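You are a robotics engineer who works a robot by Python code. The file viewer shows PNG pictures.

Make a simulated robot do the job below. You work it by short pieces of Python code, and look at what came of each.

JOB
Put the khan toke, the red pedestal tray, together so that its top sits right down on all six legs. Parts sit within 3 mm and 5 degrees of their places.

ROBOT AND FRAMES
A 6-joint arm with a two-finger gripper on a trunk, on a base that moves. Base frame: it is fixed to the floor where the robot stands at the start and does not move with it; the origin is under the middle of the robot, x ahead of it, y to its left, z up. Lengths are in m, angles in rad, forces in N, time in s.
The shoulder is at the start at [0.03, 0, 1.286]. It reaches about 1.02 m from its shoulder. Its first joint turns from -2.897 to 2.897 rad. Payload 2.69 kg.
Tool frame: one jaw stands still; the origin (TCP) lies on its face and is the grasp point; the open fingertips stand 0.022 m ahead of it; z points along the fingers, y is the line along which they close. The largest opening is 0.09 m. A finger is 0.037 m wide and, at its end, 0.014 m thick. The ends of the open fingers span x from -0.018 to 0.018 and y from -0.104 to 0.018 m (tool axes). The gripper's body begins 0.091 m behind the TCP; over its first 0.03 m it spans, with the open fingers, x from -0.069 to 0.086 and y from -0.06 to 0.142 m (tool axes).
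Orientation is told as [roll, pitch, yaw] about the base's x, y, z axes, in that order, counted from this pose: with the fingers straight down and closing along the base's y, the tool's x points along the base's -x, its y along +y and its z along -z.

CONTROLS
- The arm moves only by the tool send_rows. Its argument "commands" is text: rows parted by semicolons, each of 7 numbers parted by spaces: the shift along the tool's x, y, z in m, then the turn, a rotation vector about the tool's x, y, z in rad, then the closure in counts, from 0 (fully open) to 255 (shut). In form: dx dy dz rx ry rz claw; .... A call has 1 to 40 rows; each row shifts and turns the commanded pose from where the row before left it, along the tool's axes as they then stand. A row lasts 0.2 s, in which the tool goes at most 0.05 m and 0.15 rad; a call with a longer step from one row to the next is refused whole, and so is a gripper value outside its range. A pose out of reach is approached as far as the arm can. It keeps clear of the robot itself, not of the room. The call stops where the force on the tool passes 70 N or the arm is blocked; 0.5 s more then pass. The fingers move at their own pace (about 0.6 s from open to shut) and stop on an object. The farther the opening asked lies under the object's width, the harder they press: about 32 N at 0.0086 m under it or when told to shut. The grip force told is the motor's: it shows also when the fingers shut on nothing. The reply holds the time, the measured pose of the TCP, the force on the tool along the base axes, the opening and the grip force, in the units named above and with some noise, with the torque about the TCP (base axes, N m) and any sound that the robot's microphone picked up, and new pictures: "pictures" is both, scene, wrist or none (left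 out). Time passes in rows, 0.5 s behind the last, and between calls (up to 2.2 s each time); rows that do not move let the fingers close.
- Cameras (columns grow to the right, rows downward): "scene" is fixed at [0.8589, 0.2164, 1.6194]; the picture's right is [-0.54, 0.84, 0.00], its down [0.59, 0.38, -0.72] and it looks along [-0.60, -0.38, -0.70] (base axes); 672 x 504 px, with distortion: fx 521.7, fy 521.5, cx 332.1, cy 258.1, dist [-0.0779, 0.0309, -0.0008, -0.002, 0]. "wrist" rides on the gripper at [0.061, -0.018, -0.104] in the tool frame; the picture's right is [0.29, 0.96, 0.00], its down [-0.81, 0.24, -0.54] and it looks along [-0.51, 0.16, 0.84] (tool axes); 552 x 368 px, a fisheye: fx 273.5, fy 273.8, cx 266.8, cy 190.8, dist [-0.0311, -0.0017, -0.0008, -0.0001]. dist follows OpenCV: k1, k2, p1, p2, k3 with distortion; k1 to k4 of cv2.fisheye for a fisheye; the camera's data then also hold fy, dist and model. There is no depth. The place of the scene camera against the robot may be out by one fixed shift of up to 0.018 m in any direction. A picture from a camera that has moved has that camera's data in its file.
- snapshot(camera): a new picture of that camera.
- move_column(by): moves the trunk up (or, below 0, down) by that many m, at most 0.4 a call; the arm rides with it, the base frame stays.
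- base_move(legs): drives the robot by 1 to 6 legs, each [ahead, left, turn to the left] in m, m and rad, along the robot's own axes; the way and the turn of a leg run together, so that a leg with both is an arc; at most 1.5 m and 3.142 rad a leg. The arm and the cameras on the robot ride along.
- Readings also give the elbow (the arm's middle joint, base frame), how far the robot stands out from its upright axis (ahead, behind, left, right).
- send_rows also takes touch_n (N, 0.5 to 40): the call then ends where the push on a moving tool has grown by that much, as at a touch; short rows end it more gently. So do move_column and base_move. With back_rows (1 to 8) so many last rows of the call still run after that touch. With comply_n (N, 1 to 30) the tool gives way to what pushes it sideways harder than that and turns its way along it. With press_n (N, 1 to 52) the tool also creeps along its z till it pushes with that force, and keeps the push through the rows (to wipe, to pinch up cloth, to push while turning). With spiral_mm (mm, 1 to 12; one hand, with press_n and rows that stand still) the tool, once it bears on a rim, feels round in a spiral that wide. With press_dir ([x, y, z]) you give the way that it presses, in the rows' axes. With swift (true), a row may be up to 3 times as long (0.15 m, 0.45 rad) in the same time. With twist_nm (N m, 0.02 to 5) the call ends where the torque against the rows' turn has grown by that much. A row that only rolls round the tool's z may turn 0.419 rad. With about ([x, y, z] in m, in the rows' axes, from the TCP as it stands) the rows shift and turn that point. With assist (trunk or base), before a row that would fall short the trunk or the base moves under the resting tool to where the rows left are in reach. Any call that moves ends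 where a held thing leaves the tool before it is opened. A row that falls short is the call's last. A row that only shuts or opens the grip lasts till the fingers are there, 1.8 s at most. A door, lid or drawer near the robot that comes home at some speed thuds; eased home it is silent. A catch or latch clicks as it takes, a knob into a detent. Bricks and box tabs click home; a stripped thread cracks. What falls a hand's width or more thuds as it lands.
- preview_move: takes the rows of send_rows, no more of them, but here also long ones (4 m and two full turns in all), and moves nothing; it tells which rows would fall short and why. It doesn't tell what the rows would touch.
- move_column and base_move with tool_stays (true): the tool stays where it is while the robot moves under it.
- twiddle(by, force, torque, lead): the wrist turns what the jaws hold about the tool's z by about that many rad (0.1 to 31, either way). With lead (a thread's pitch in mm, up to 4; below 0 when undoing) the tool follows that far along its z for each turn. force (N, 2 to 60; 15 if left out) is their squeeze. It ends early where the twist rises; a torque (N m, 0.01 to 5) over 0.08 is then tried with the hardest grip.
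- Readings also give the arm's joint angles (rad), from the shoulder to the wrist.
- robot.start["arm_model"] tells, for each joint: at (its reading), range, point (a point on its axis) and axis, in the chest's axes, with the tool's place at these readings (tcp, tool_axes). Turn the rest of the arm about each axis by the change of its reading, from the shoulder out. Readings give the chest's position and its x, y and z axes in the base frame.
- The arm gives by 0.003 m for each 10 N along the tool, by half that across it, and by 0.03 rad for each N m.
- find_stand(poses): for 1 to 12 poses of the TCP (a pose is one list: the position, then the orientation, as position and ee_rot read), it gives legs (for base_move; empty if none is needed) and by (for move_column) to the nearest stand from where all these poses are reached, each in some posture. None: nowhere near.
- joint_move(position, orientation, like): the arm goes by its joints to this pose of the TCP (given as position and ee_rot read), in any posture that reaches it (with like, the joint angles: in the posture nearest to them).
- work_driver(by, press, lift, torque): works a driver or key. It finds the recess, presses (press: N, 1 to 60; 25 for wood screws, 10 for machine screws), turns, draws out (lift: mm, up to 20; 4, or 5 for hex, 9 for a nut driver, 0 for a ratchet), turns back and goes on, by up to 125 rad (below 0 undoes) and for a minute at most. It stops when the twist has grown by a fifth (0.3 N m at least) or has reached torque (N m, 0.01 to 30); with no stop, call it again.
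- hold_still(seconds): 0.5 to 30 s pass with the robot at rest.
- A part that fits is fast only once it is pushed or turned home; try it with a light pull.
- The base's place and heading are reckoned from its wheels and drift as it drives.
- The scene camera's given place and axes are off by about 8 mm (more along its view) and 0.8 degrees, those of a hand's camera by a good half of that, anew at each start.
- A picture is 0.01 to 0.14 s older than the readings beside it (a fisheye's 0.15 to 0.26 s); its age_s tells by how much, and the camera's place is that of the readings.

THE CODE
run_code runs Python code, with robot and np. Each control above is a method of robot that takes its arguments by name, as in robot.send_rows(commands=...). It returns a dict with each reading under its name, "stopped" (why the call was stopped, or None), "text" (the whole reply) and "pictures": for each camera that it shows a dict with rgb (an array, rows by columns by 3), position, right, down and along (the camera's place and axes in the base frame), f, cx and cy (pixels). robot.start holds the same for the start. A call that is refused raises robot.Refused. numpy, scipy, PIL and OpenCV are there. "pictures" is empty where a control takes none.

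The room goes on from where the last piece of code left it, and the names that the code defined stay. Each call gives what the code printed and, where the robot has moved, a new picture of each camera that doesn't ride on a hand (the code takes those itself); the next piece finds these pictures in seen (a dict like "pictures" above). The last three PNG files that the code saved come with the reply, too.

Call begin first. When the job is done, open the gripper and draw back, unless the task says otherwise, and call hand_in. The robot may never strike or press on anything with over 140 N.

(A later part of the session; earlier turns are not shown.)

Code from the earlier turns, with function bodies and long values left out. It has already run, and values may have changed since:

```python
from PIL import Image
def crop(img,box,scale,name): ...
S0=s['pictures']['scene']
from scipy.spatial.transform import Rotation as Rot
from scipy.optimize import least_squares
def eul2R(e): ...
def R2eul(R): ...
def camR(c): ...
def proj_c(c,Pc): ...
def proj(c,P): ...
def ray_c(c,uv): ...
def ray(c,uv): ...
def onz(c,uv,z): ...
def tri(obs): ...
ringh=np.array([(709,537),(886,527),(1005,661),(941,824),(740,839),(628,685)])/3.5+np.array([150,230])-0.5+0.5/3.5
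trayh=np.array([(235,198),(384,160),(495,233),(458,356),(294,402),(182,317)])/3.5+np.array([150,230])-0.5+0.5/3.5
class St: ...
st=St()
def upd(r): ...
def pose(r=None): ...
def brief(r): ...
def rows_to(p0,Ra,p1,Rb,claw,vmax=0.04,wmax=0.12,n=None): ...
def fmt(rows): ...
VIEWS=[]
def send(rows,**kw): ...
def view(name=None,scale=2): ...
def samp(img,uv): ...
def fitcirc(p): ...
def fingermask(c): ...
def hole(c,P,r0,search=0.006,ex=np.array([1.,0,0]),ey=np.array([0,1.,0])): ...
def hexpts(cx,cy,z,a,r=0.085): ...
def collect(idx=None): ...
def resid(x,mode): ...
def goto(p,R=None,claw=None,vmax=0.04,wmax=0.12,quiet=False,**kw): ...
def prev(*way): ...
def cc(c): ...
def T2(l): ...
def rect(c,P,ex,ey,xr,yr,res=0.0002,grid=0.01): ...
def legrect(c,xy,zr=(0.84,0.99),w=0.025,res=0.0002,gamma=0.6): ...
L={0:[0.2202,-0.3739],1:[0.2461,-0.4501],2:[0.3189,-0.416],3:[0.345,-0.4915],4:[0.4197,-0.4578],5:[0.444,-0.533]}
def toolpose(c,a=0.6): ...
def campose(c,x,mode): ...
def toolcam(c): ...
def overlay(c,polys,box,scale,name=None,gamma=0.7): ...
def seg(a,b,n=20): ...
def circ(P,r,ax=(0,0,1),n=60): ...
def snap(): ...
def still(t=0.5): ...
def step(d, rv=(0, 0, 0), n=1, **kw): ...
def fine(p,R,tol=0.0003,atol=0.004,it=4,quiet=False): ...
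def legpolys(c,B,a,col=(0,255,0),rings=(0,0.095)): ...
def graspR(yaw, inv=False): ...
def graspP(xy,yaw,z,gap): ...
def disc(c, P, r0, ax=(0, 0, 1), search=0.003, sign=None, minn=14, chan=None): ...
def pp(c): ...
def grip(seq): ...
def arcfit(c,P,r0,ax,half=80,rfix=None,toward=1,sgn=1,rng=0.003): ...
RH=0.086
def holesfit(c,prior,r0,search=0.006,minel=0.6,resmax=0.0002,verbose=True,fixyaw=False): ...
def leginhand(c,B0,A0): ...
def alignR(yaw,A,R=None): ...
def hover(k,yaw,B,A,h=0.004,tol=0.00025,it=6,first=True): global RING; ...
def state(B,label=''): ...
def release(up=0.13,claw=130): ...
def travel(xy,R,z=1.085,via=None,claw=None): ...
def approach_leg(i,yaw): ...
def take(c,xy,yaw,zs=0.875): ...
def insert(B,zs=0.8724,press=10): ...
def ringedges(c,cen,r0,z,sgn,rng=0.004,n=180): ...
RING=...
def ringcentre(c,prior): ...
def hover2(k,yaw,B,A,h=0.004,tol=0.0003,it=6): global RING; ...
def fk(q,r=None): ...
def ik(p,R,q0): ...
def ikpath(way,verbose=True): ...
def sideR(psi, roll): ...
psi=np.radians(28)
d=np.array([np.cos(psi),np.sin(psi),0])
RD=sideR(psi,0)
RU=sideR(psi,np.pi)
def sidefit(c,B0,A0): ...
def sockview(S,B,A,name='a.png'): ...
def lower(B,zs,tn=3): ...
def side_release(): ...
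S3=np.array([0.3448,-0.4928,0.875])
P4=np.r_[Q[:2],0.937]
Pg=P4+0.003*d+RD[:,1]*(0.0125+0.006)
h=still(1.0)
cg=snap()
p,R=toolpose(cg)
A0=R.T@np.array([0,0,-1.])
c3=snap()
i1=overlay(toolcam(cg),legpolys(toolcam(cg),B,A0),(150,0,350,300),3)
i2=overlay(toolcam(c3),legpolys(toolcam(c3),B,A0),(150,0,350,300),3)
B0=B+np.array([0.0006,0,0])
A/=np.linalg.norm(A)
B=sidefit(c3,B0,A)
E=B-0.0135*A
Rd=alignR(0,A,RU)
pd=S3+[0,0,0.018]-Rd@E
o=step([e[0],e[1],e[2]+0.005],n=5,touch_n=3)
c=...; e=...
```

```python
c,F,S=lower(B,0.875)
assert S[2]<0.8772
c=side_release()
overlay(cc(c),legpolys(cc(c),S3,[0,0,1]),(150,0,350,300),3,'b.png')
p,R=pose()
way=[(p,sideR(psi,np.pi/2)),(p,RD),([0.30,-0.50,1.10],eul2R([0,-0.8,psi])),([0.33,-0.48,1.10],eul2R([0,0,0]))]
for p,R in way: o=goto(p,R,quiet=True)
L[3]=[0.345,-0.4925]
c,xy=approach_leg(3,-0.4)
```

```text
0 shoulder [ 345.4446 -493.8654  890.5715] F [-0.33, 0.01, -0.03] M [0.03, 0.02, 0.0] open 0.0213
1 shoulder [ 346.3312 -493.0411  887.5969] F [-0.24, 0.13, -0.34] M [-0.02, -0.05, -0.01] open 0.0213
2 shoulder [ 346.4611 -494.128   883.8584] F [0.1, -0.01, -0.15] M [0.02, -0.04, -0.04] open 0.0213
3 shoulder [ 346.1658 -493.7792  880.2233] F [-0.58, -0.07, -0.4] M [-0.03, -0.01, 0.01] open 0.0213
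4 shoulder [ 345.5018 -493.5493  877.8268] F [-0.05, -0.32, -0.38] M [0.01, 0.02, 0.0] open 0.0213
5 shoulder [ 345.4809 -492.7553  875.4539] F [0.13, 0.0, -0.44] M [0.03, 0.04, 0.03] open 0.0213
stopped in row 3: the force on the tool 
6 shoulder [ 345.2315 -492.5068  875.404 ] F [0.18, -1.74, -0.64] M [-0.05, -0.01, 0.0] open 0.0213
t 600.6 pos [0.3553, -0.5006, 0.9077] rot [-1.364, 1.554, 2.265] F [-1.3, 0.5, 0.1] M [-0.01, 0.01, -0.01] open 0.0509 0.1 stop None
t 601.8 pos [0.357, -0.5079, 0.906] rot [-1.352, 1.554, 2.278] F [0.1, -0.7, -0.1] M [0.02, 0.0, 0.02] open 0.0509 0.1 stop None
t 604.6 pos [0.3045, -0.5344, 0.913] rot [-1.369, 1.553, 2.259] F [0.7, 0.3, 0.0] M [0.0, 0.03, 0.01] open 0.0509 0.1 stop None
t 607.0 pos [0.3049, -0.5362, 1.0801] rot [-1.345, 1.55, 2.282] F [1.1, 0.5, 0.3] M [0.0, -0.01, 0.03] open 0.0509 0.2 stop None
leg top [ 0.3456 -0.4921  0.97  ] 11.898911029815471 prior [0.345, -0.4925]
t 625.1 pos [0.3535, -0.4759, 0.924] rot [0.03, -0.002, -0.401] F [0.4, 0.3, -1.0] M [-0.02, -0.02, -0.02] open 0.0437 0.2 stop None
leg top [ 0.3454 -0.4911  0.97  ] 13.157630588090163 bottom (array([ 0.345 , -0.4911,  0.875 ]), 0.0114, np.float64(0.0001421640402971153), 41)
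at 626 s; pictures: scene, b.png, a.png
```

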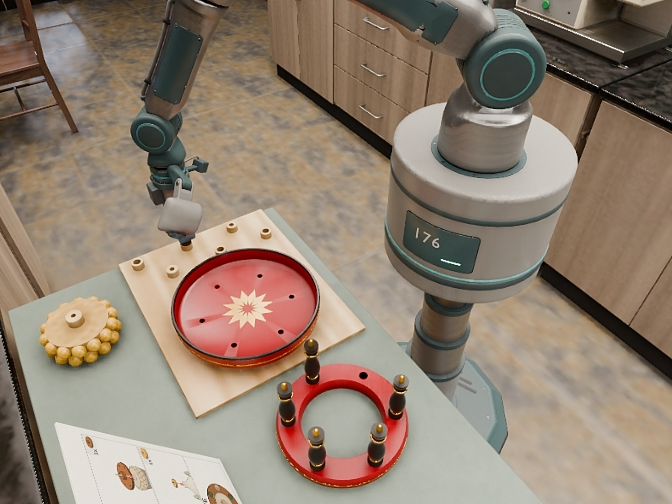

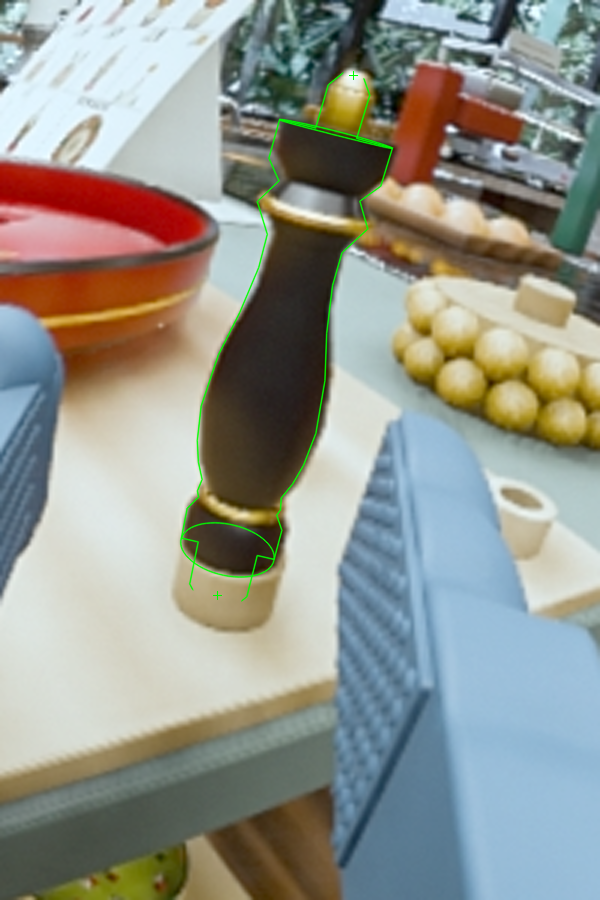

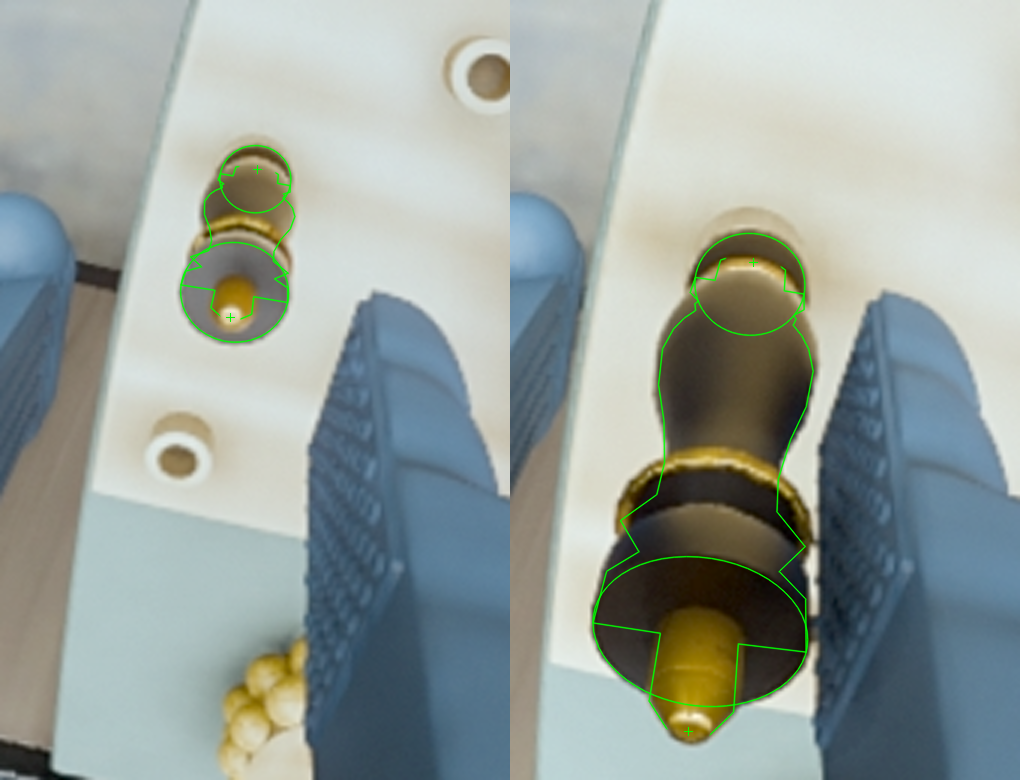

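```python
c2,B0,A0=take(c,xy,-0.4);print(B0,A0)
B,A=leginhand(c2,B0,A0)
i1=overlay(toolcam(c2),legpolys(toolcam(c2),B,A),(160,80,330,320),3)
Image.fromarray(i1).save('b.png')
goto([0.42,-0.2,1.085],graspR(-1.6),quiet=True)
c,rg=hover2(3,-2.8,B,A)
print(st.r['joint angles'])
```

```text
pre [0.03, 0.28, 0.23]
t 630.9 pos [0.3483, -0.4795, 0.924] rot [0.025, -0.002, -0.401] F [-1.1, -2.3, -0.4] M [-0.15, 0.0, 0.04] open 0.0241 31.1 stop None
gripped [0.69, -2.73, -0.2] [-0.17, 0.0, -0.02] 0.0241 31.3
t 633.8 pos [0.3498, -0.4802, 0.9431] rot [0.028, 0.003, -0.401] F [-1.4, 0.0, -0.3] M [0.02, 0.04, 0.01] open 0.0241 31.3 stop None
t 636.1 pos [0.3488, -0.4787, 1.0844] rot [0.028, 0.003, -0.401] F [0.6, -0.2, -0.7] M [0.0, 0.03, -0.02] open 0.0241 31.4 stop None
[-0.     -0.0127  0.0478] [-0.0012  0.0237 -0.9997]
leg in hand B [  0.3228 -13.5659  47.7436] axis [-0.0017  0.0296 -0.9996] sd 0.11 41 10.2
centre [0.5018 0.0076] 115 0.00017750126039679464 hole {'P': array([ 0.4172, -0.0044,  0.8724]), 'uv': array([250.7803,  89.7592]), 'r': np.float64(0.0071961217605348345), 'res': np.float64(0.00010376040168676035)} rad 0.08553082994438609 ang 0.1406496727999622 prior [0.503  0.0067 0.8724 0.1385]
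  centre [0.503  0.0077] 98 0.14 err mm [ 0.2459  1.1641 -1.0436] lean [ 4.9524 -3.3431]
  centre [0.5032 0.0073] 86 0.09 err mm [-0.3507  0.6789 -0.5846] lean [ 4.8214 -4.4215]
  centre [0.5034 0.0074] 96 0.16 err mm [-0.2411 -0.3202 -1.0654] lean [ 4.3693 -4.2372]
  centre [0.5035 0.0074] 89 0.15 err mm [-0.2184 -0.3541 -1.0625] lean [ 4.3238 -4.2518]
  centre [0.5034 0.0074] 93 0.16 err mm [-0.241  -0.3474 -1.0625] lean [ 4.3238 -4.2518]
  centre [0.5036 0.0075] 93 0.09 err mm [ 0.2776  1.0636 -0.5886] lean [ 5.2772 -3.7807]
[0.028, 0.777, 0.0, 2.271, -0.271, 0.091, 3.039]
at 655 s; pictures: scene, b.png, a.png
```

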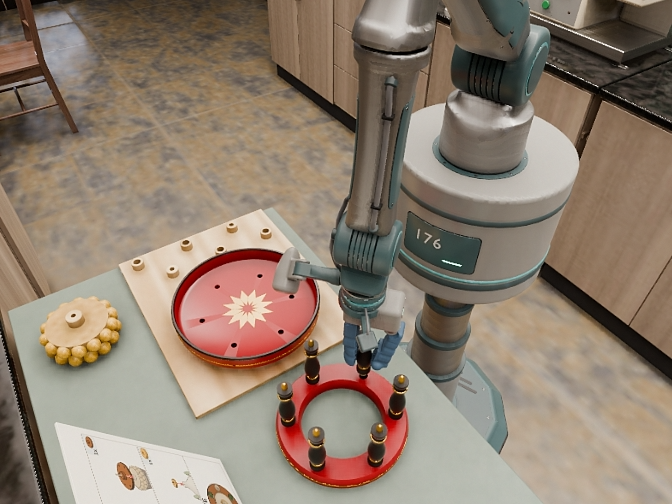

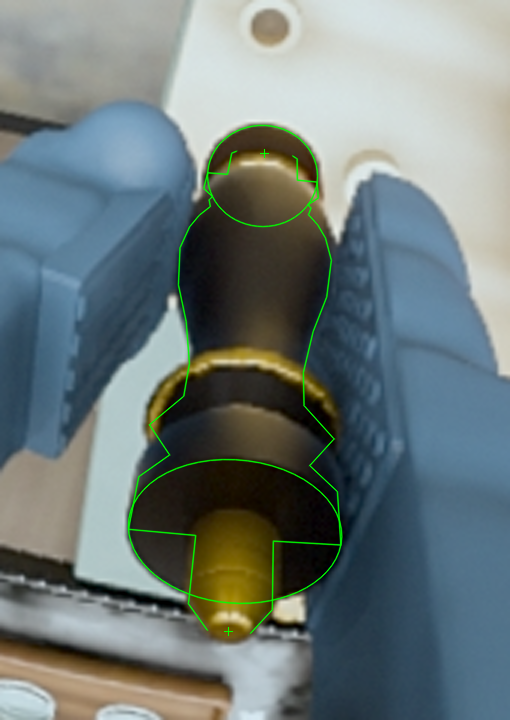

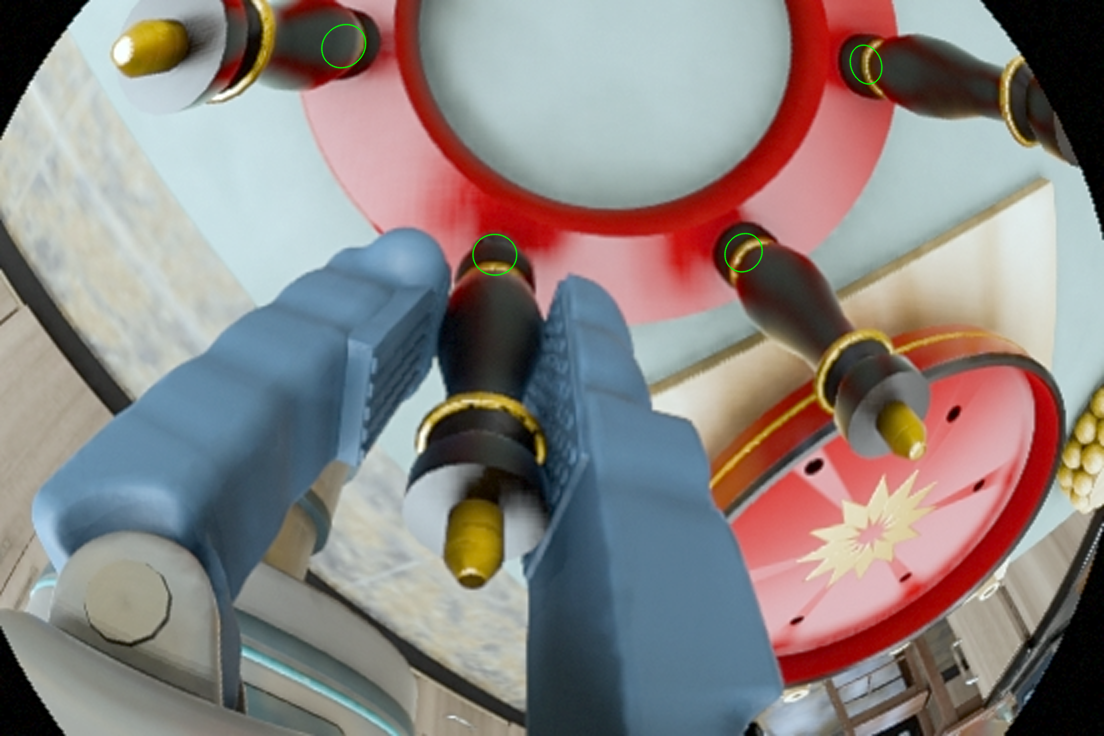

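```python
o=step([0,0,0.13],n=13,touch_n=5);brief(o);print(o['joint angles'])
p,R=pose()
o=goto([p[0]+0.02,p[1],1.21],alignR(-2.7,A));print(o['joint angles'])
o=upd(robot.move_column(by=-0.12));print(o['text'])
```

```text
t 660.8 pos [0.4199, -0.0147, 1.0696] rot [0.027, -0.006, -2.797] F [-0.6, 0.4, -1.1] M [0.03, 0.01, -0.01] open 0.0241 30.8 stop None
[0.023, 0.428, 0.0, 2.318, -0.068, 0.391, 2.836]
t 662.1 pos [0.4368, -0.0149, 1.2096] rot [0.035, 0.0, -2.708] F [0.6, 0.2, -0.9] M [-0.05, -0.01, -0.01] open 0.0241 30.3 stop None
[0.017, 0.161, 0.0, 2.18, -0.044, 0.782, 2.719]
t: 664.2
position: [0.4385, -0.0149, 1.0889]
ee_rot: [0.035, 0.0, -2.708]
wrist_force: [-0.2, 0.3, 0.2]
moment: [-0.03, 0.02, 0.0]
opening: 0.0241
finger_force: 31.7
joint angles: [0.017, 0.161, 0.0, 2.18, -0.044, 0.784, 2.719]
elbow: [0.1334, -0.0013, 1.5596]
trunk travel left (down, up): [-0.235, 0.305]
robot x, y, heading: [0.0008, 0.0019, -0.004]
stands out: [0.515, 0.27, 0.27, 0.27]
chest position: [0.0026, -0.0001, 1.1655]
chest axes: [[1.0, 0.0, -0.0022], [0.0, 1.0, 0.0], [0.0022, 0.0, 1.0]]
at 664 s; pictures: scene
```

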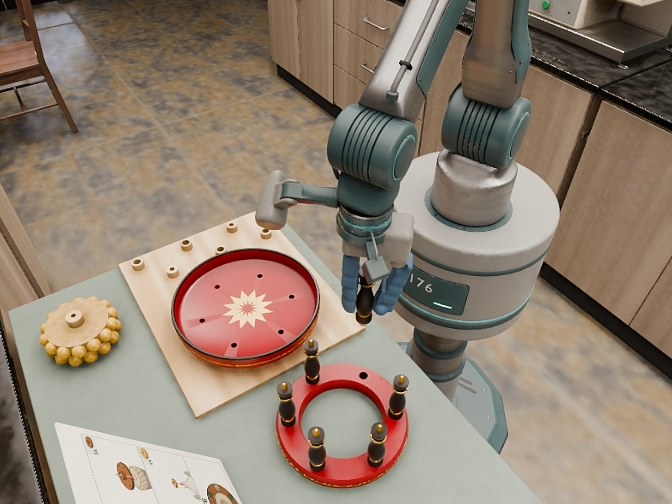

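```python
c,rg=hover2(3,-2.75,B,A,tol=0.0004)
print(st.r['joint angles'])
```

```text
centre [0.5017 0.0076] 117 0.00020293085828112871 hole {'P': array([ 0.4169, -0.0042,  0.8724]), 'uv': array([252.6243,  89.6688]), 'r': np.float64(0.007233605086211139), 'res': np.float64(0.00012950197950305613)} rad 0.08563573819160321 ang 0.13926451921533634 prior [0.5018 0.0076 0.8724 0.1406]
  centre [0.5031 0.008 ] 84 0.07 err mm [2.5105 1.3506 0.5883] lean [-1.0221  2.4222]
  centre [0.5037 0.0066] 102 0.13 err mm [-0.0791 -0.1744 -0.1957] lean [-1.5011  2.093 ]
[0.019, 0.457, 0.0, 2.314, -0.089, 0.358, 2.815]
at 673 s; pictures: scene, a.png
```

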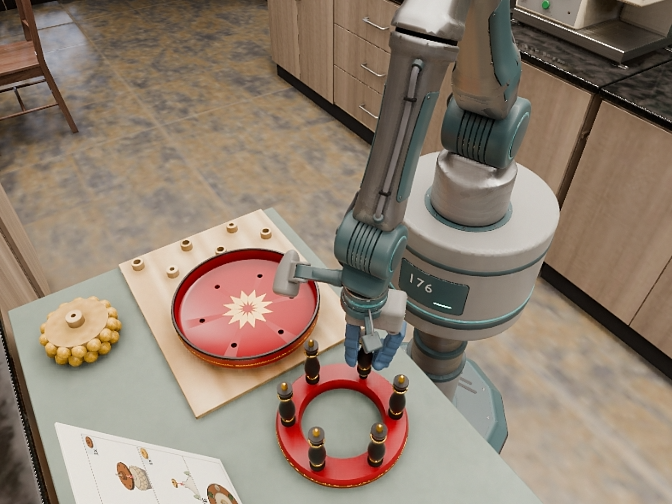

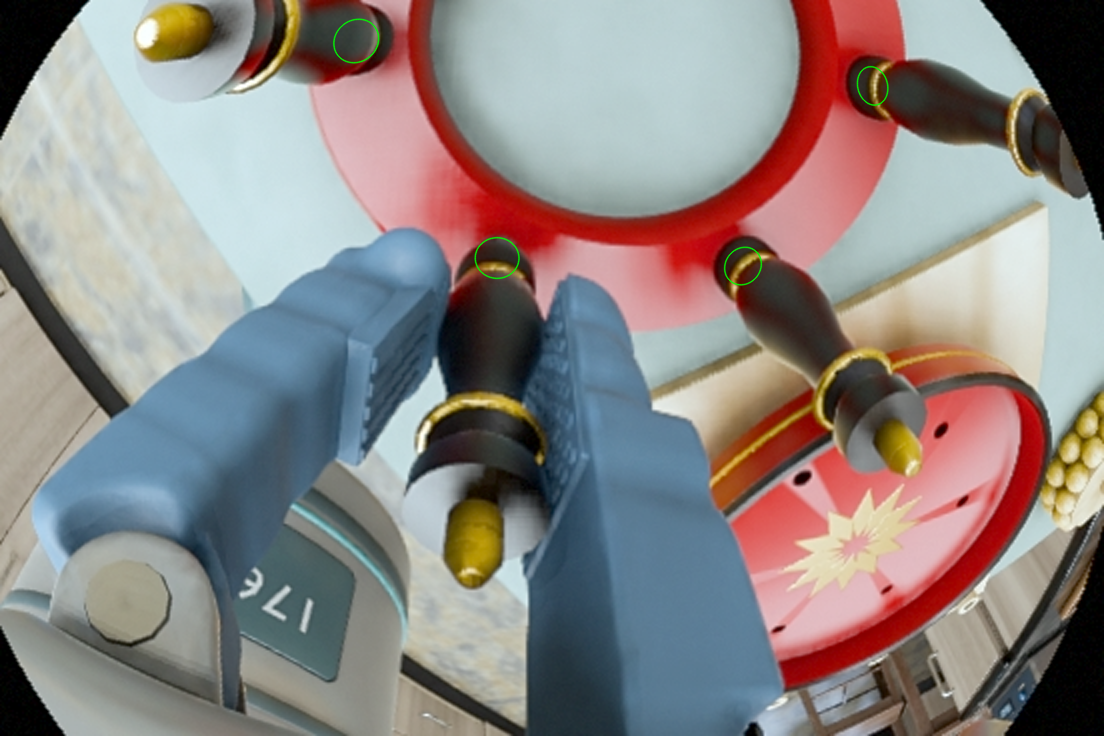

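```python
ok,c=insert(B)
assert ok
c=release()
travel([0.47,0.0],[0,0,-1.3],z=1.10)
goto([0.47,0.04,1.10],[0,0,0],claw=0)
def legtops(c,name=None):
    k=cc(c);cen,n,sd=ringcentre(k,RING);rg=np.r_[cen,RING[2:]];print('ring',rg,n)
    HP=hexpts(*rg,r=RH);out=[]
    for P in HP:
        uv=proj(k,P+[0,0,0.095])[0]
        Q,sc=disc(k,P+[0,0,0.095],0.0112,search=0.003);out.append(Q);print('  ',(Q-P)[:2]*1000,round(sc,1),uv.round())
    if name: overlay(k,[(circ(Q,0.0112),(0,255,0)) for Q in out],(0,0,552,368),2,name)
    return np.array(out),rg
c=view();TOPS,rg=legtops(c,'a.png')
```

```text
start shoulder [418.6133  -5.1538 890.0955] F [0.1, 0.07, 0.08] M [0.01, 0.0, -0.03] open 0.0241
0 shoulder [418.3749  -4.0978 887.6492] F [-0.12, 0.16, -0.16] M [-0.01, 0.0, 0.0] open 0.0241
1 shoulder [417.9904  -3.5423 884.1144] F [0.06, 0.07, -0.27] M [0.03, 0.02, 0.03] open 0.0241
2 shoulder [417.6636  -4.2712 882.9187] F [-0.25, 0.07, -0.02] M [0.02, 0.0, 0.01] open 0.0241
3 shoulder [419.5284  -5.0506 878.8818] F [0.02, -0.07, 0.01] M [-0.02, 0.03, 0.01] open 0.0241
4 shoulder [418.5423  -3.5269 876.6912] F [-0.06, -0.4, -0.28] M [0.03, -0.01, 0.03] open 0.0241
5 shoulder [418.6864  -4.3096 873.7595] F [0.23, -0.04, -0.37] M [0.0, 0.02, 0.0] open 0.0241
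stopped in row 3: the force on the tool 
6 shoulder [418.3957  -4.7065 873.207 ] F [-0.2, -0.1, 0.35] M [0.03, 0.02, 0.0] open 0.0241
press shoulder [418.1403  -4.1268 872.8747] F [-0.5, 1.13, 3.02] M [0.12, 0.03, 0.01] open 0.0241
press shoulder [418.1318  -4.4941 872.2583] F [-0.45, 0.39, 8.92] M [0.18, 0.05, 0.0] open 0.0241
press shoulder [418.1504  -4.5696 872.2526] F [-1.73, 0.44, 15.08] M [0.23, 0.15, 0.05] open 0.0241
unload shoulder [418.6537  -4.1821 872.9658] F [0.6, -0.67, 3.18] M [0.03, 0.03, -0.01] open 0.0241
unload shoulder [418.5937  -4.1059 872.9623] F [0.79, -0.49, 3.26] M [0.03, 0.01, 0.0] open 0.0241
unload shoulder [418.7037  -3.8223 872.545 ] F [0.02, -0.1, 0.56] M [0.03, 0.04, 0.0] open 0.0241
t 696.6 pos [0.4217, -0.0139, 0.9214] rot [0.033, -0.004, -2.759] F [0.2, -0.7, -0.2] M [0.03, 0.02, -0.01] open 0.0439 0.0 stop None
t 697.7 pos [0.4236, -0.0186, 0.9206] rot [0.033, -0.004, -2.759] F [-0.7, 0.2, 0.3] M [-0.02, -0.02, -0.04] open 0.0439 0.0 stop None
t 702.0 pos [0.4264, -0.019, 1.0069] rot [0.033, -0.004, -2.759] F [0.3, 0.6, 0.5] M [-0.01, -0.03, -0.03] open 0.0439 0.0 stop None
t 710.2 pos [0.4694, 0.0393, 1.0982] rot [-0.004, 0.005, 0.002] F [0.1, -0.1, 0.0] M [0.02, 0.02, 0.03] open 0.0902 0.0 stop None
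ring [0.5032 0.006  0.8724 0.1393] 125
   [-0.2 -0.2] 9.6 [218. 208.]
   [2.7 3.1] 2.6 [294. 184.]
   [-0.8  0.2] 9.6 [312. 101.]
   [-1.4  2. ] 7.0 [234.  42.]
   [-1.2 -0.4] 6.3 [149.  84.]
   [-1.5  0. ] 9.9 [151. 166.]
at 711 s; pictures: scene, a.png
```

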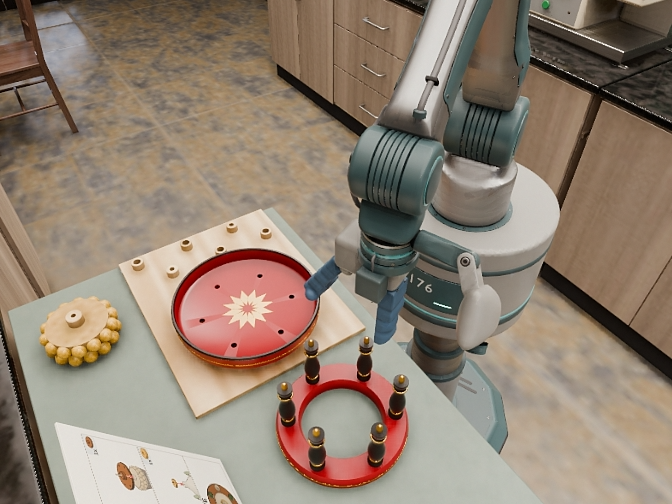

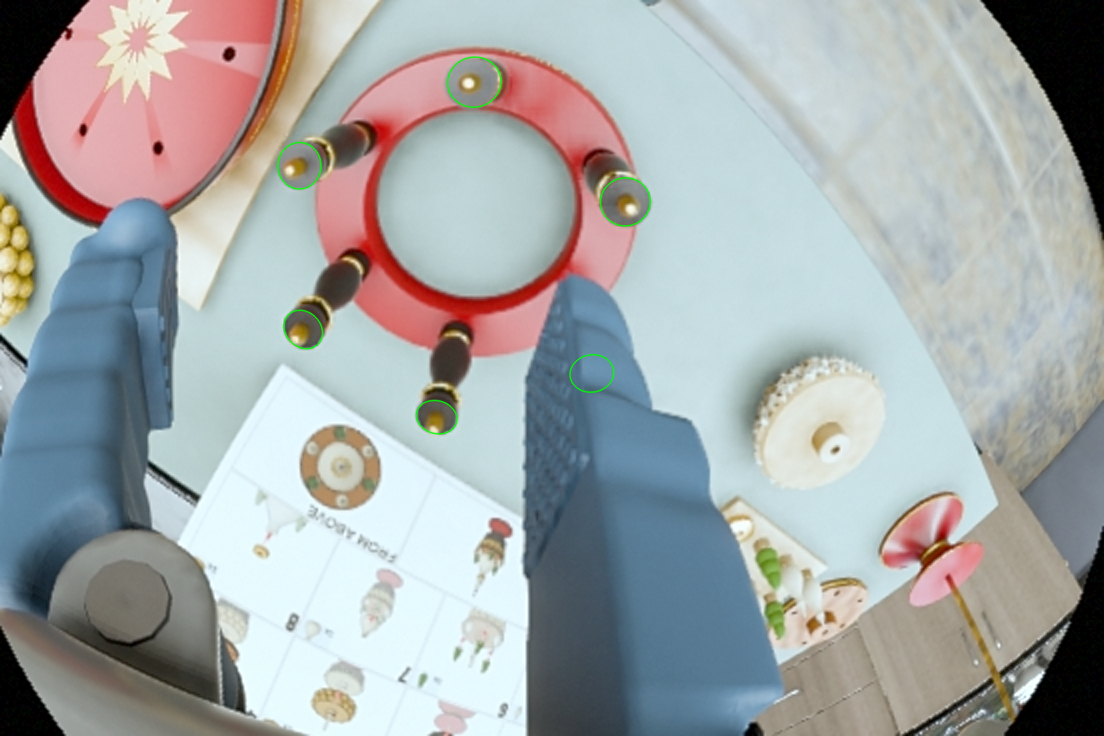

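```python
print(len(VIEWS),[np.round(v['position'],3) for v in VIEWS[18:]])
TRAY=np.array([0.4163,-0.2595,0.8803,0.4159])
def trayrect(c,side,zr=(0.85,0.93),w=0.04,res=0.0001,gamma=0.6):
    C=np.array([TRAY[0],TRAY[1],0]);v=C-c['position'];v[2]=0;D=np.linalg.norm(v);v/=D
    a=side*np.arccos(0.13/D)
    e=Rot.from_rotvec([0,0,a]).apply(-v)
    dd=dict(c);dd['rgb']=(255*(c['rgb']/255.)**gamma).astype(np.uint8)
    return rect(dd,C,e,np.array([0,0,1.]),(0.08,0.15),zr,res)
k=cc(VIEWS[21])
ims=[trayrect(k,1),trayrect(cc(cg),1)]
Image.fromarray(np.hstack(ims)).save('a.png')
C=np.array([TRAY[0],TRAY[1],0]);v=C-k['position'];v[2]=0;v/=np.linalg.norm(v)
dd=dict(k);dd['rgb']=(255*(k['rgb']/255.)**0.5).astype(np.uint8)
Image.fromarray(rect(dd,C,np.array([v[1],-v[0],0]),np.array([0,0,1.]),(-0.16,0.16),(0.84,0.93),0.00022)).save('b.png')
Image.fromarray(np.hstack([trayrect(cc(VIEWS[18]),1),trayrect(cc(VIEWS[19]),-1)])).save('c.png')
```

```text
23 [array([ 0.014, -0.42 ,  1.012]), array([ 0.043, -0.502,  1.011]), array([ 0.22 , -0.472,  1.243]), array([ 0.09 , -0.53 ,  0.876]), array([0.407, 0.02 , 1.204])]
at 711 s; pictures: a.png, b.png, c.png
```

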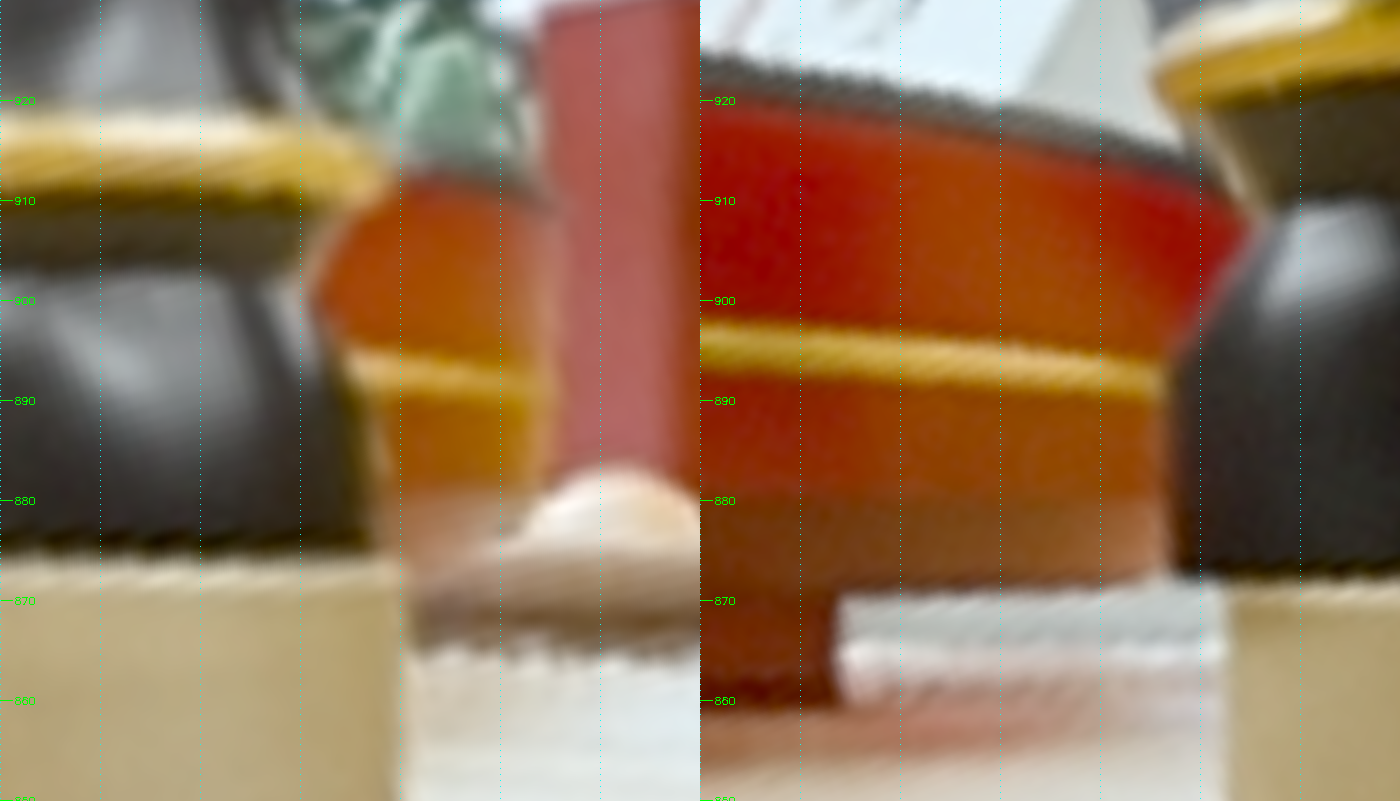

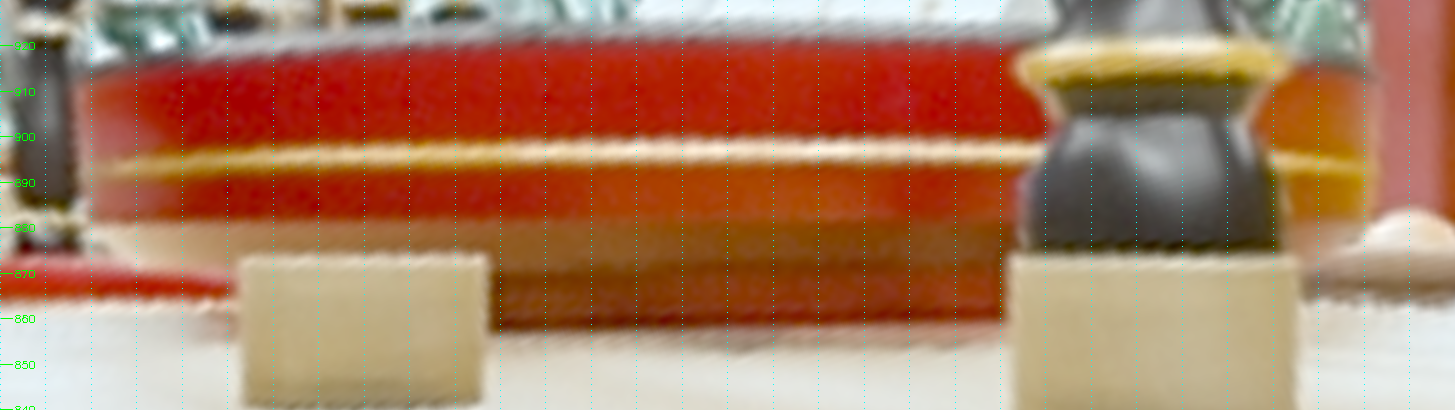

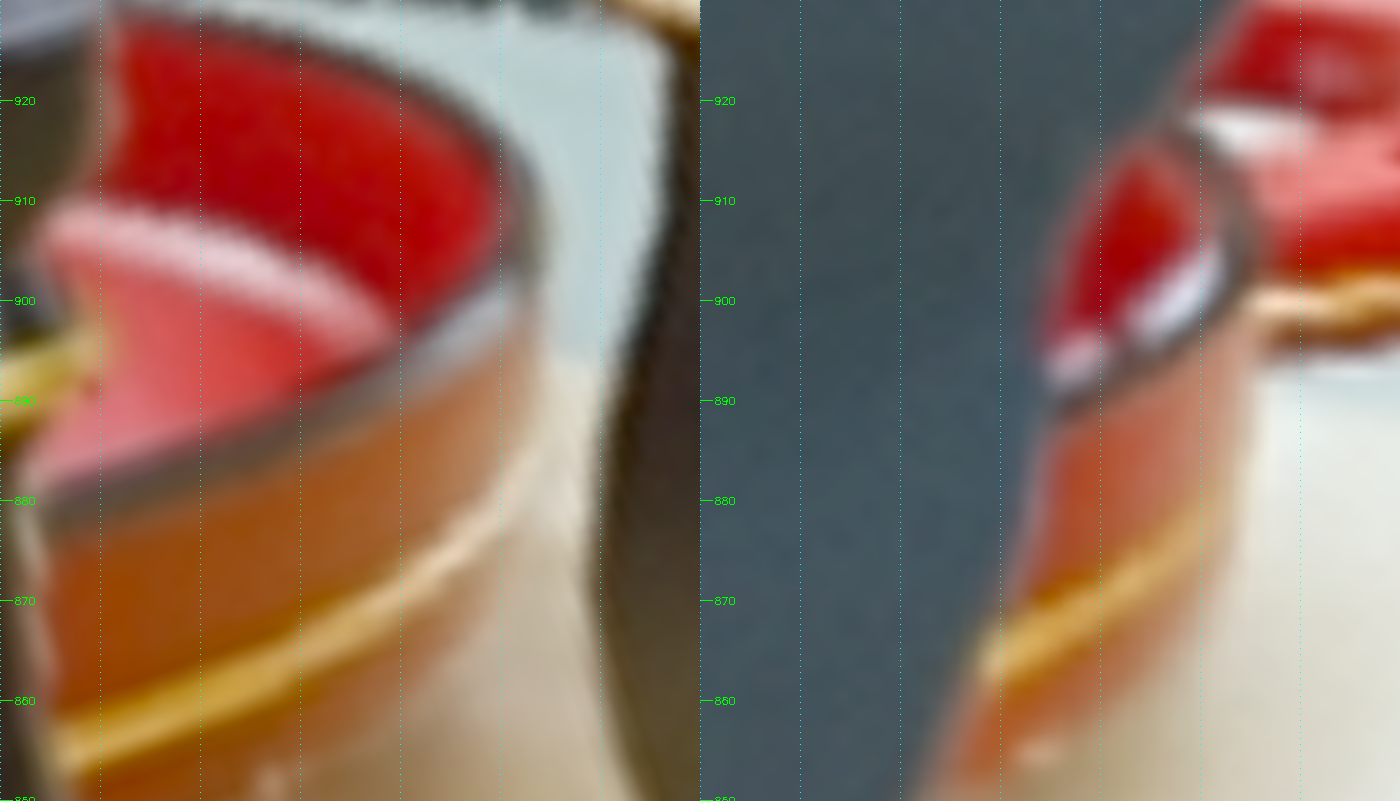

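```python
LV=[c]
for p,e in (([0.50,0.05,1.10],[0,0,0.1]),([0.47,0.04,1.09],[0,0,1.1]),([0.54,0.0,1.09],[0,0,-1.0]),([0.52,-0.04,1.09],[0,0,-2.0])):
    goto(p,e,quiet=True);LV.append(view())
RING[:2]=[0.503,0.0072]
res=[]
for v in LV:
    k=cc(v);cen,n,sd=ringcentre(k,RING);rg=np.r_[cen,RING[2:]];HP=hexpts(*rg,r=RH);fm=fingermask(v);row=[]
    for P in HP:
        uv=proj(k,circ(P+[0,0,0.095],0.014)).round().astype(int)
        if uv.min()<0 or uv[:,0].max()>551 or uv[:,1].max()>367 or fm[uv[:,1],uv[:,0]].any(): row.append([np.nan]*2);continue
        Q,sc=disc(k,P+[0,0,0.095],0.011,search=0.003);row.append((Q-P)[:2]*1000 if sc>6.5 else [np.nan]*2)
    res.append(row);print(cen,np.round(np.array(row).ravel(),1))
print(np.nanmedian(np.array(res),0))
goto([0.40,-0.30,1.12],[0,0,-2.0],quiet=True)
def scene(n=4):
    cs=[robot.snapshot(camera='scene')['pictures']['scene'] for _ in range(n)]
    c=dict(cs[0]);c['rgb']=np.mean([x['rgb'] for x in cs],0).round().astype(np.uint8);return c
SC1=scene()
crop(SC1['rgb'],(260,320,430,500),6,'a.png')
```

```text
[0.5032 0.006 ] [-0.1 -0.2  nan  nan -0.7  0.5 -1.6  2.2  nan  nan -1.4 -0.2]
[0.5033 0.0073] [-0.1  0.2  nan  nan -0.4  0.3  nan  nan  nan  nan -1.2  0.2]
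[0.5028 0.0073] [ 0.3 -0.2  0.5  0.5  nan  nan  0.1  0.4  nan  nan -1.2  0.1]
[0.5028 0.0068] [ 0.5  0.7  0.5  1.5  nan  nan -0.1  1.2  nan  nan -0.8  0.6]
[0.5028 0.0069] [ 1.   0.1  nan  nan  nan  nan  0.5  0.7  nan  nan -0.2  0.4]
code63:14: RuntimeWarning: All-NaN slice encountered
  print(np.nanmedian(np.array(res),0))
[[ 0.3   0.1 ]
 [ 0.5   1.  ]
 [-0.55  0.4 ]
 [ 0.    0.95]
 [  nan   nan]
 [-1.2   0.2 ]]
at 724 s; pictures: scene, a.png
```

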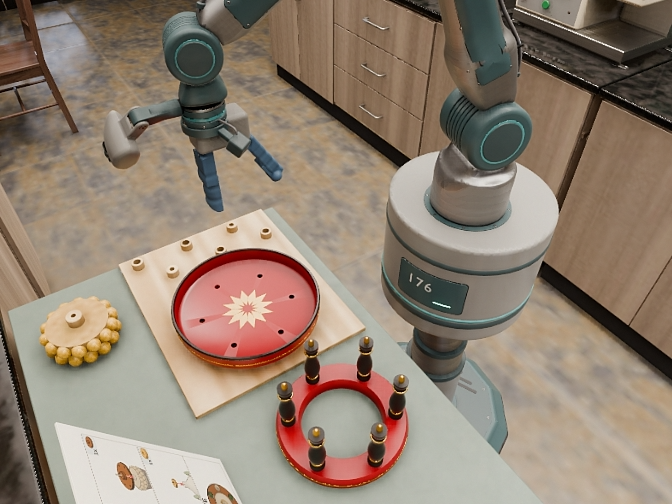

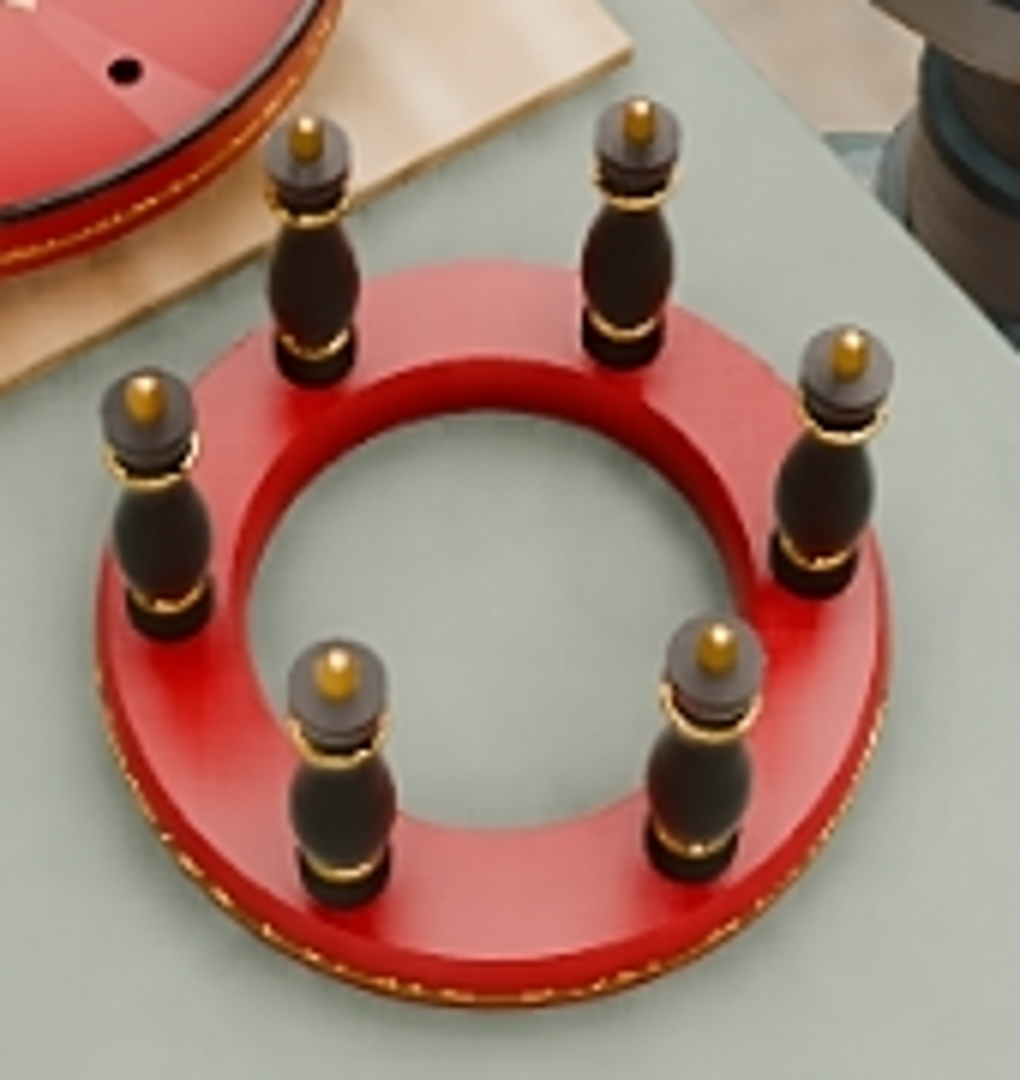

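```python
def withpose(c,x):
    d=dict(c);R=camR(S0)@Rot.from_rotvec(x[3:6]).as_matrix();d['position']=S0['position']+x[:3];d['right'],d['down'],d['along']=R.T;return d
R1=np.array([0.4742,0.0679,0.8718,0.1273])
def near(c,P,uvs): 
    u=proj(c,P);return [uvs[np.argmin(np.linalg.norm(uvs-x,axis=1))] for x in u]
Pw=np.vstack([hexpts(*R1,r=RH),hexpts(*TRAY,r=RH)]);uv=np.array(near(S0,Pw[:6],ringh)+near(S0,Pw[6:],trayh))
f=least_squares(lambda x:(proj(withpose(S0,x),Pw)-uv).ravel(),np.zeros(6),x_scale=0.001);XS=f.x;print(XS,np.std(f.fun))
LT=hexpts(0.5029,0.0072,0.9674,0.139,RH)
for it in range(2):
    uv=[];Pw=[]
    for img,H,r0 in ((S0,hexpts(*R1,r=RH),0.0072),(SC1,hexpts(*TRAY,r=RH),0.0049)):
        for P in H:
            h=hole(withpose(img,XS),P,r0,0.003)
            if h: uv.append(h['uv']);Pw.append(P)
    for P in LT:
        k=withpose(SC1,XS);Q,sc=disc(k,P,0.011,search=0.004);uv.append(proj(k,Q)[0]);Pw.append(P)
    uv=np.array(uv);Pw=np.array(Pw)
    f=least_squares(lambda x:(proj(withpose(S0,x),Pw)-uv).ravel(),XS,x_scale=0.001);XS=f.x;print(len(uv),XS,np.std(f.fun))
print(np.round(f.fun.reshape(-1,2),2))
k=withpose(SC1,XS)
overlay(k,sum([legpolys(k,P-[0,0,0.095],[0,0,1]) for P in LT],[]),(260,320,430,500),6,'a.png',gamma=1)
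overlay(k,[(circ([TRAY[0],TRAY[1],0.909],0.135),(0,255,0)),(circ([TRAY[0],TRAY[1],0.909],0.130),(0,255,0))]+[(circ(P,0.0049),(0,255,0)) for P in hexpts(*TRAY,r=RH)],(160,235,335,380),6,'b.png',gamma=1)
```

```text
[-0.0009  0.0074  0.0095  0.0011 -0.0125 -0.014 ] 0.09345249057401017
18 [-0.0077  0.0022  0.0186 -0.0119 -0.0115 -0.0117] 0.5851809576637719
18 [-0.0192 -0.0032  0.0293 -0.0297 -0.0125 -0.0068] 0.8045554566420426
[[ 0.66  0.78]
 [-0.01  0.44]
 [-0.25  0.02]
 [-0.02 -0.1 ]
 [ 0.26  0.4 ]
 [ 0.77  0.89]
 [ 0.46  0.57]
 [ 0.12  0.05]
 [-0.25 -0.77]
 [-0.33 -1.08]
 [-0.27 -0.46]
 [ 0.27  0.37]
 [ 0.38 -0.96]
 [-0.3  -1.85]
 [-0.73  1.98]
 [-0.24 -1.36]
 [-0.25  2.23]
 [-0.26 -1.16]]
at 724 s; pictures: a.png, b.png
```

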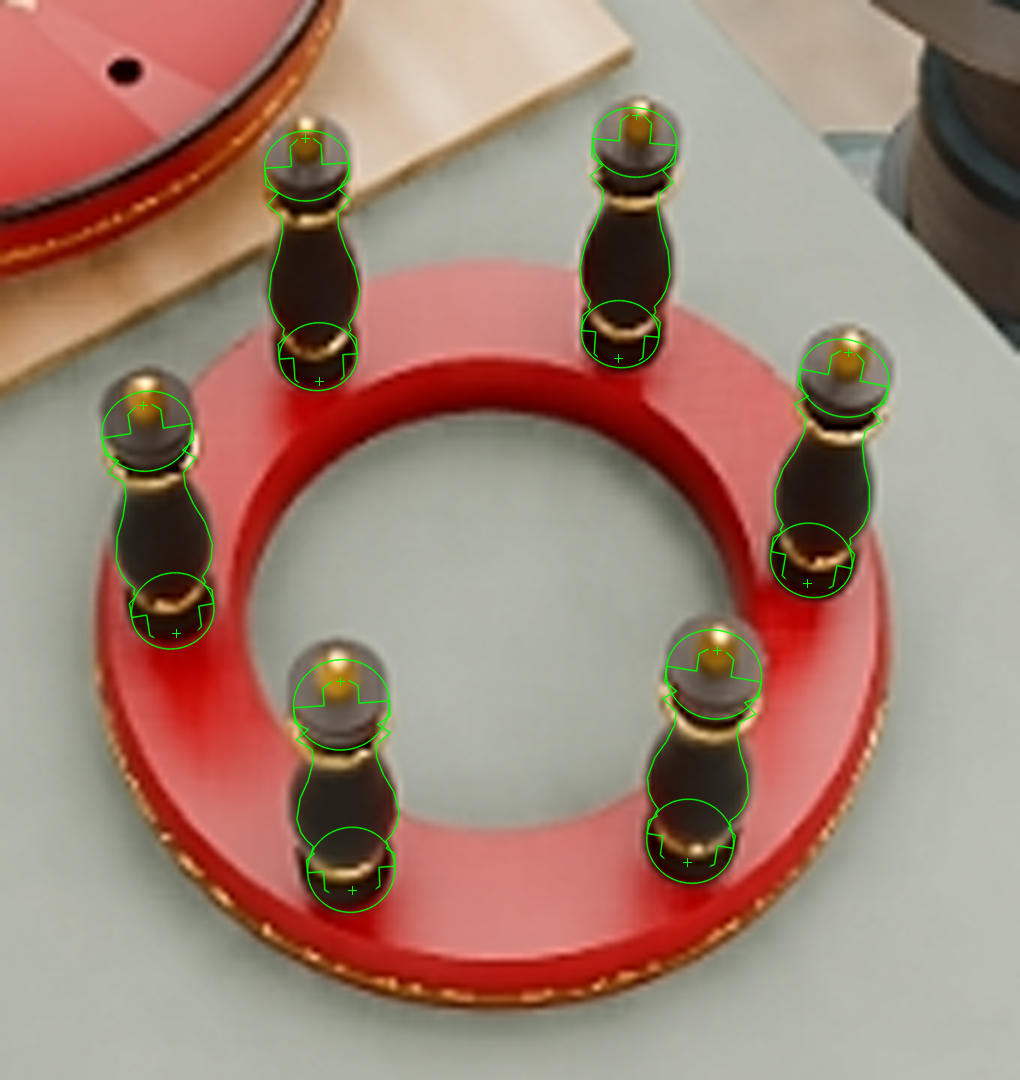

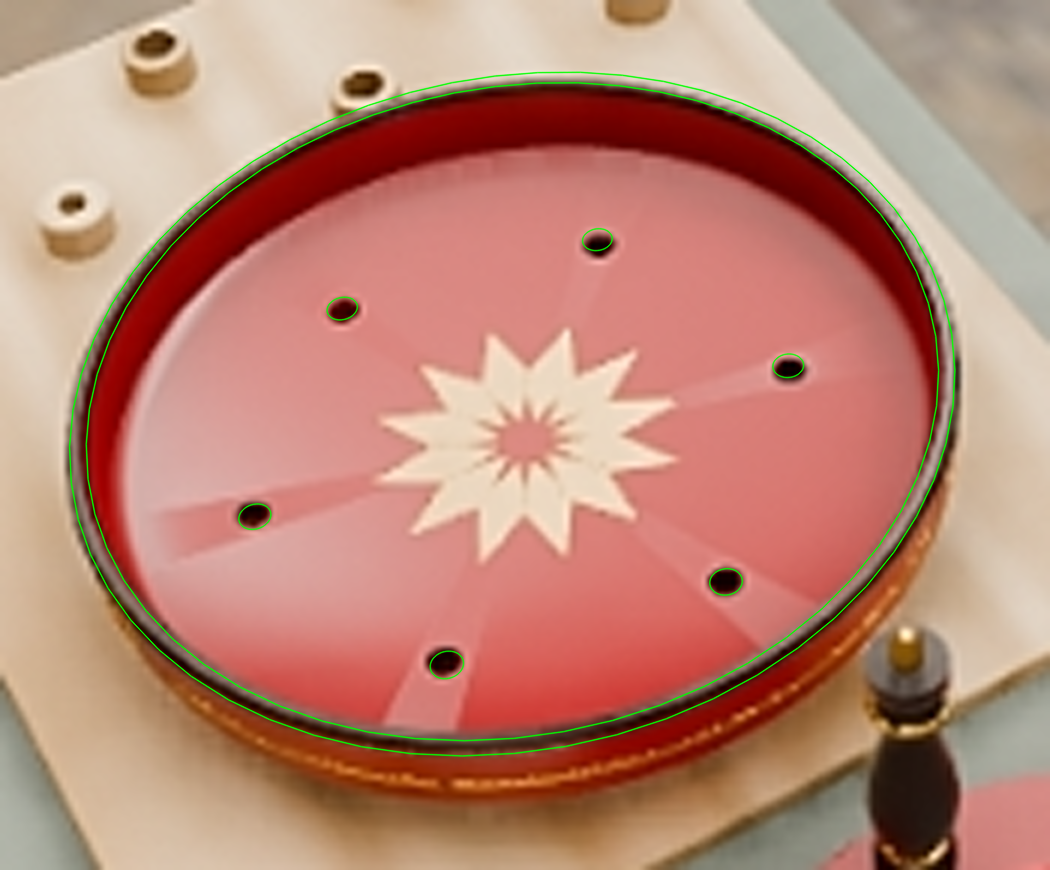

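```python
XS=np.array([-0.0009,0.0074,0.0095,0.0011,-0.0125,-0.014])
uv=[];Pw=[]
for img,H,r0 in ((S0,hexpts(*R1,r=RH),0.0072),(SC1,hexpts(*TRAY,r=RH),0.0049)):
    for P in H:
        h=hole(withpose(img,XS),P,r0,0.003)
        if h: uv.append(h['uv']);Pw.append(P)
uv=np.array(uv);Pw=np.array(Pw)
f=least_squares(lambda x:(proj(withpose(S0,x),Pw)-uv).ravel(),XS,x_scale=0.001);XS=f.x;print(len(uv),XS,np.std(f.fun))
k=withpose(SC1,XS)
for P in LT:
    Q=arcfit(k,P,0.011,[0,0,1],half=95,rfix=0.011,toward=-1,rng=0.003);print((Q[0]-P)*1000,Q[2:])
print(ringcentre(k,RING))
overlay(k,sum([legpolys(k,P-[0,0,0.095],[0,0,1]) for P in LT],[]),(260,320,430,500),6,'a.png',gamma=1)
overlay(k,[(circ([TRAY[0],TRAY[1],0.909],0.135),(0,255,0)),(circ([TRAY[0],TRAY[1],0.909],0.130),(0,255,0))]+[(circ(P,0.0049),(0,255,0)) for P in hexpts(*TRAY,r=RH)],(160,235,335,380),6,'b.png',gamma=1)
```

```text
12 [-0.0025  0.0091  0.01    0.0005 -0.0147 -0.0128] 0.04962864873516503
[-0.051   0.3147  0.    ] (np.float64(0.00027026452436770473), 41)
[0.1463 0.9234 0.    ] (np.float64(0.0001963064547956935), 17)
[-0.4914  0.7375  0.    ] (np.float64(0.00033760808712661184), 41)
[-0.2365  0.8497  0.    ] (np.float64(0.0004385431362963607), 41)
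[-0.6033  0.5364  0.    ] (np.float64(0.00104545324904966), 32)
[-1.5403  0.3713  0.    ] (np.float64(0.00028123372187448226), 41)
(None, 0, 0)
at 724 s; pictures: a.png, b.png
```

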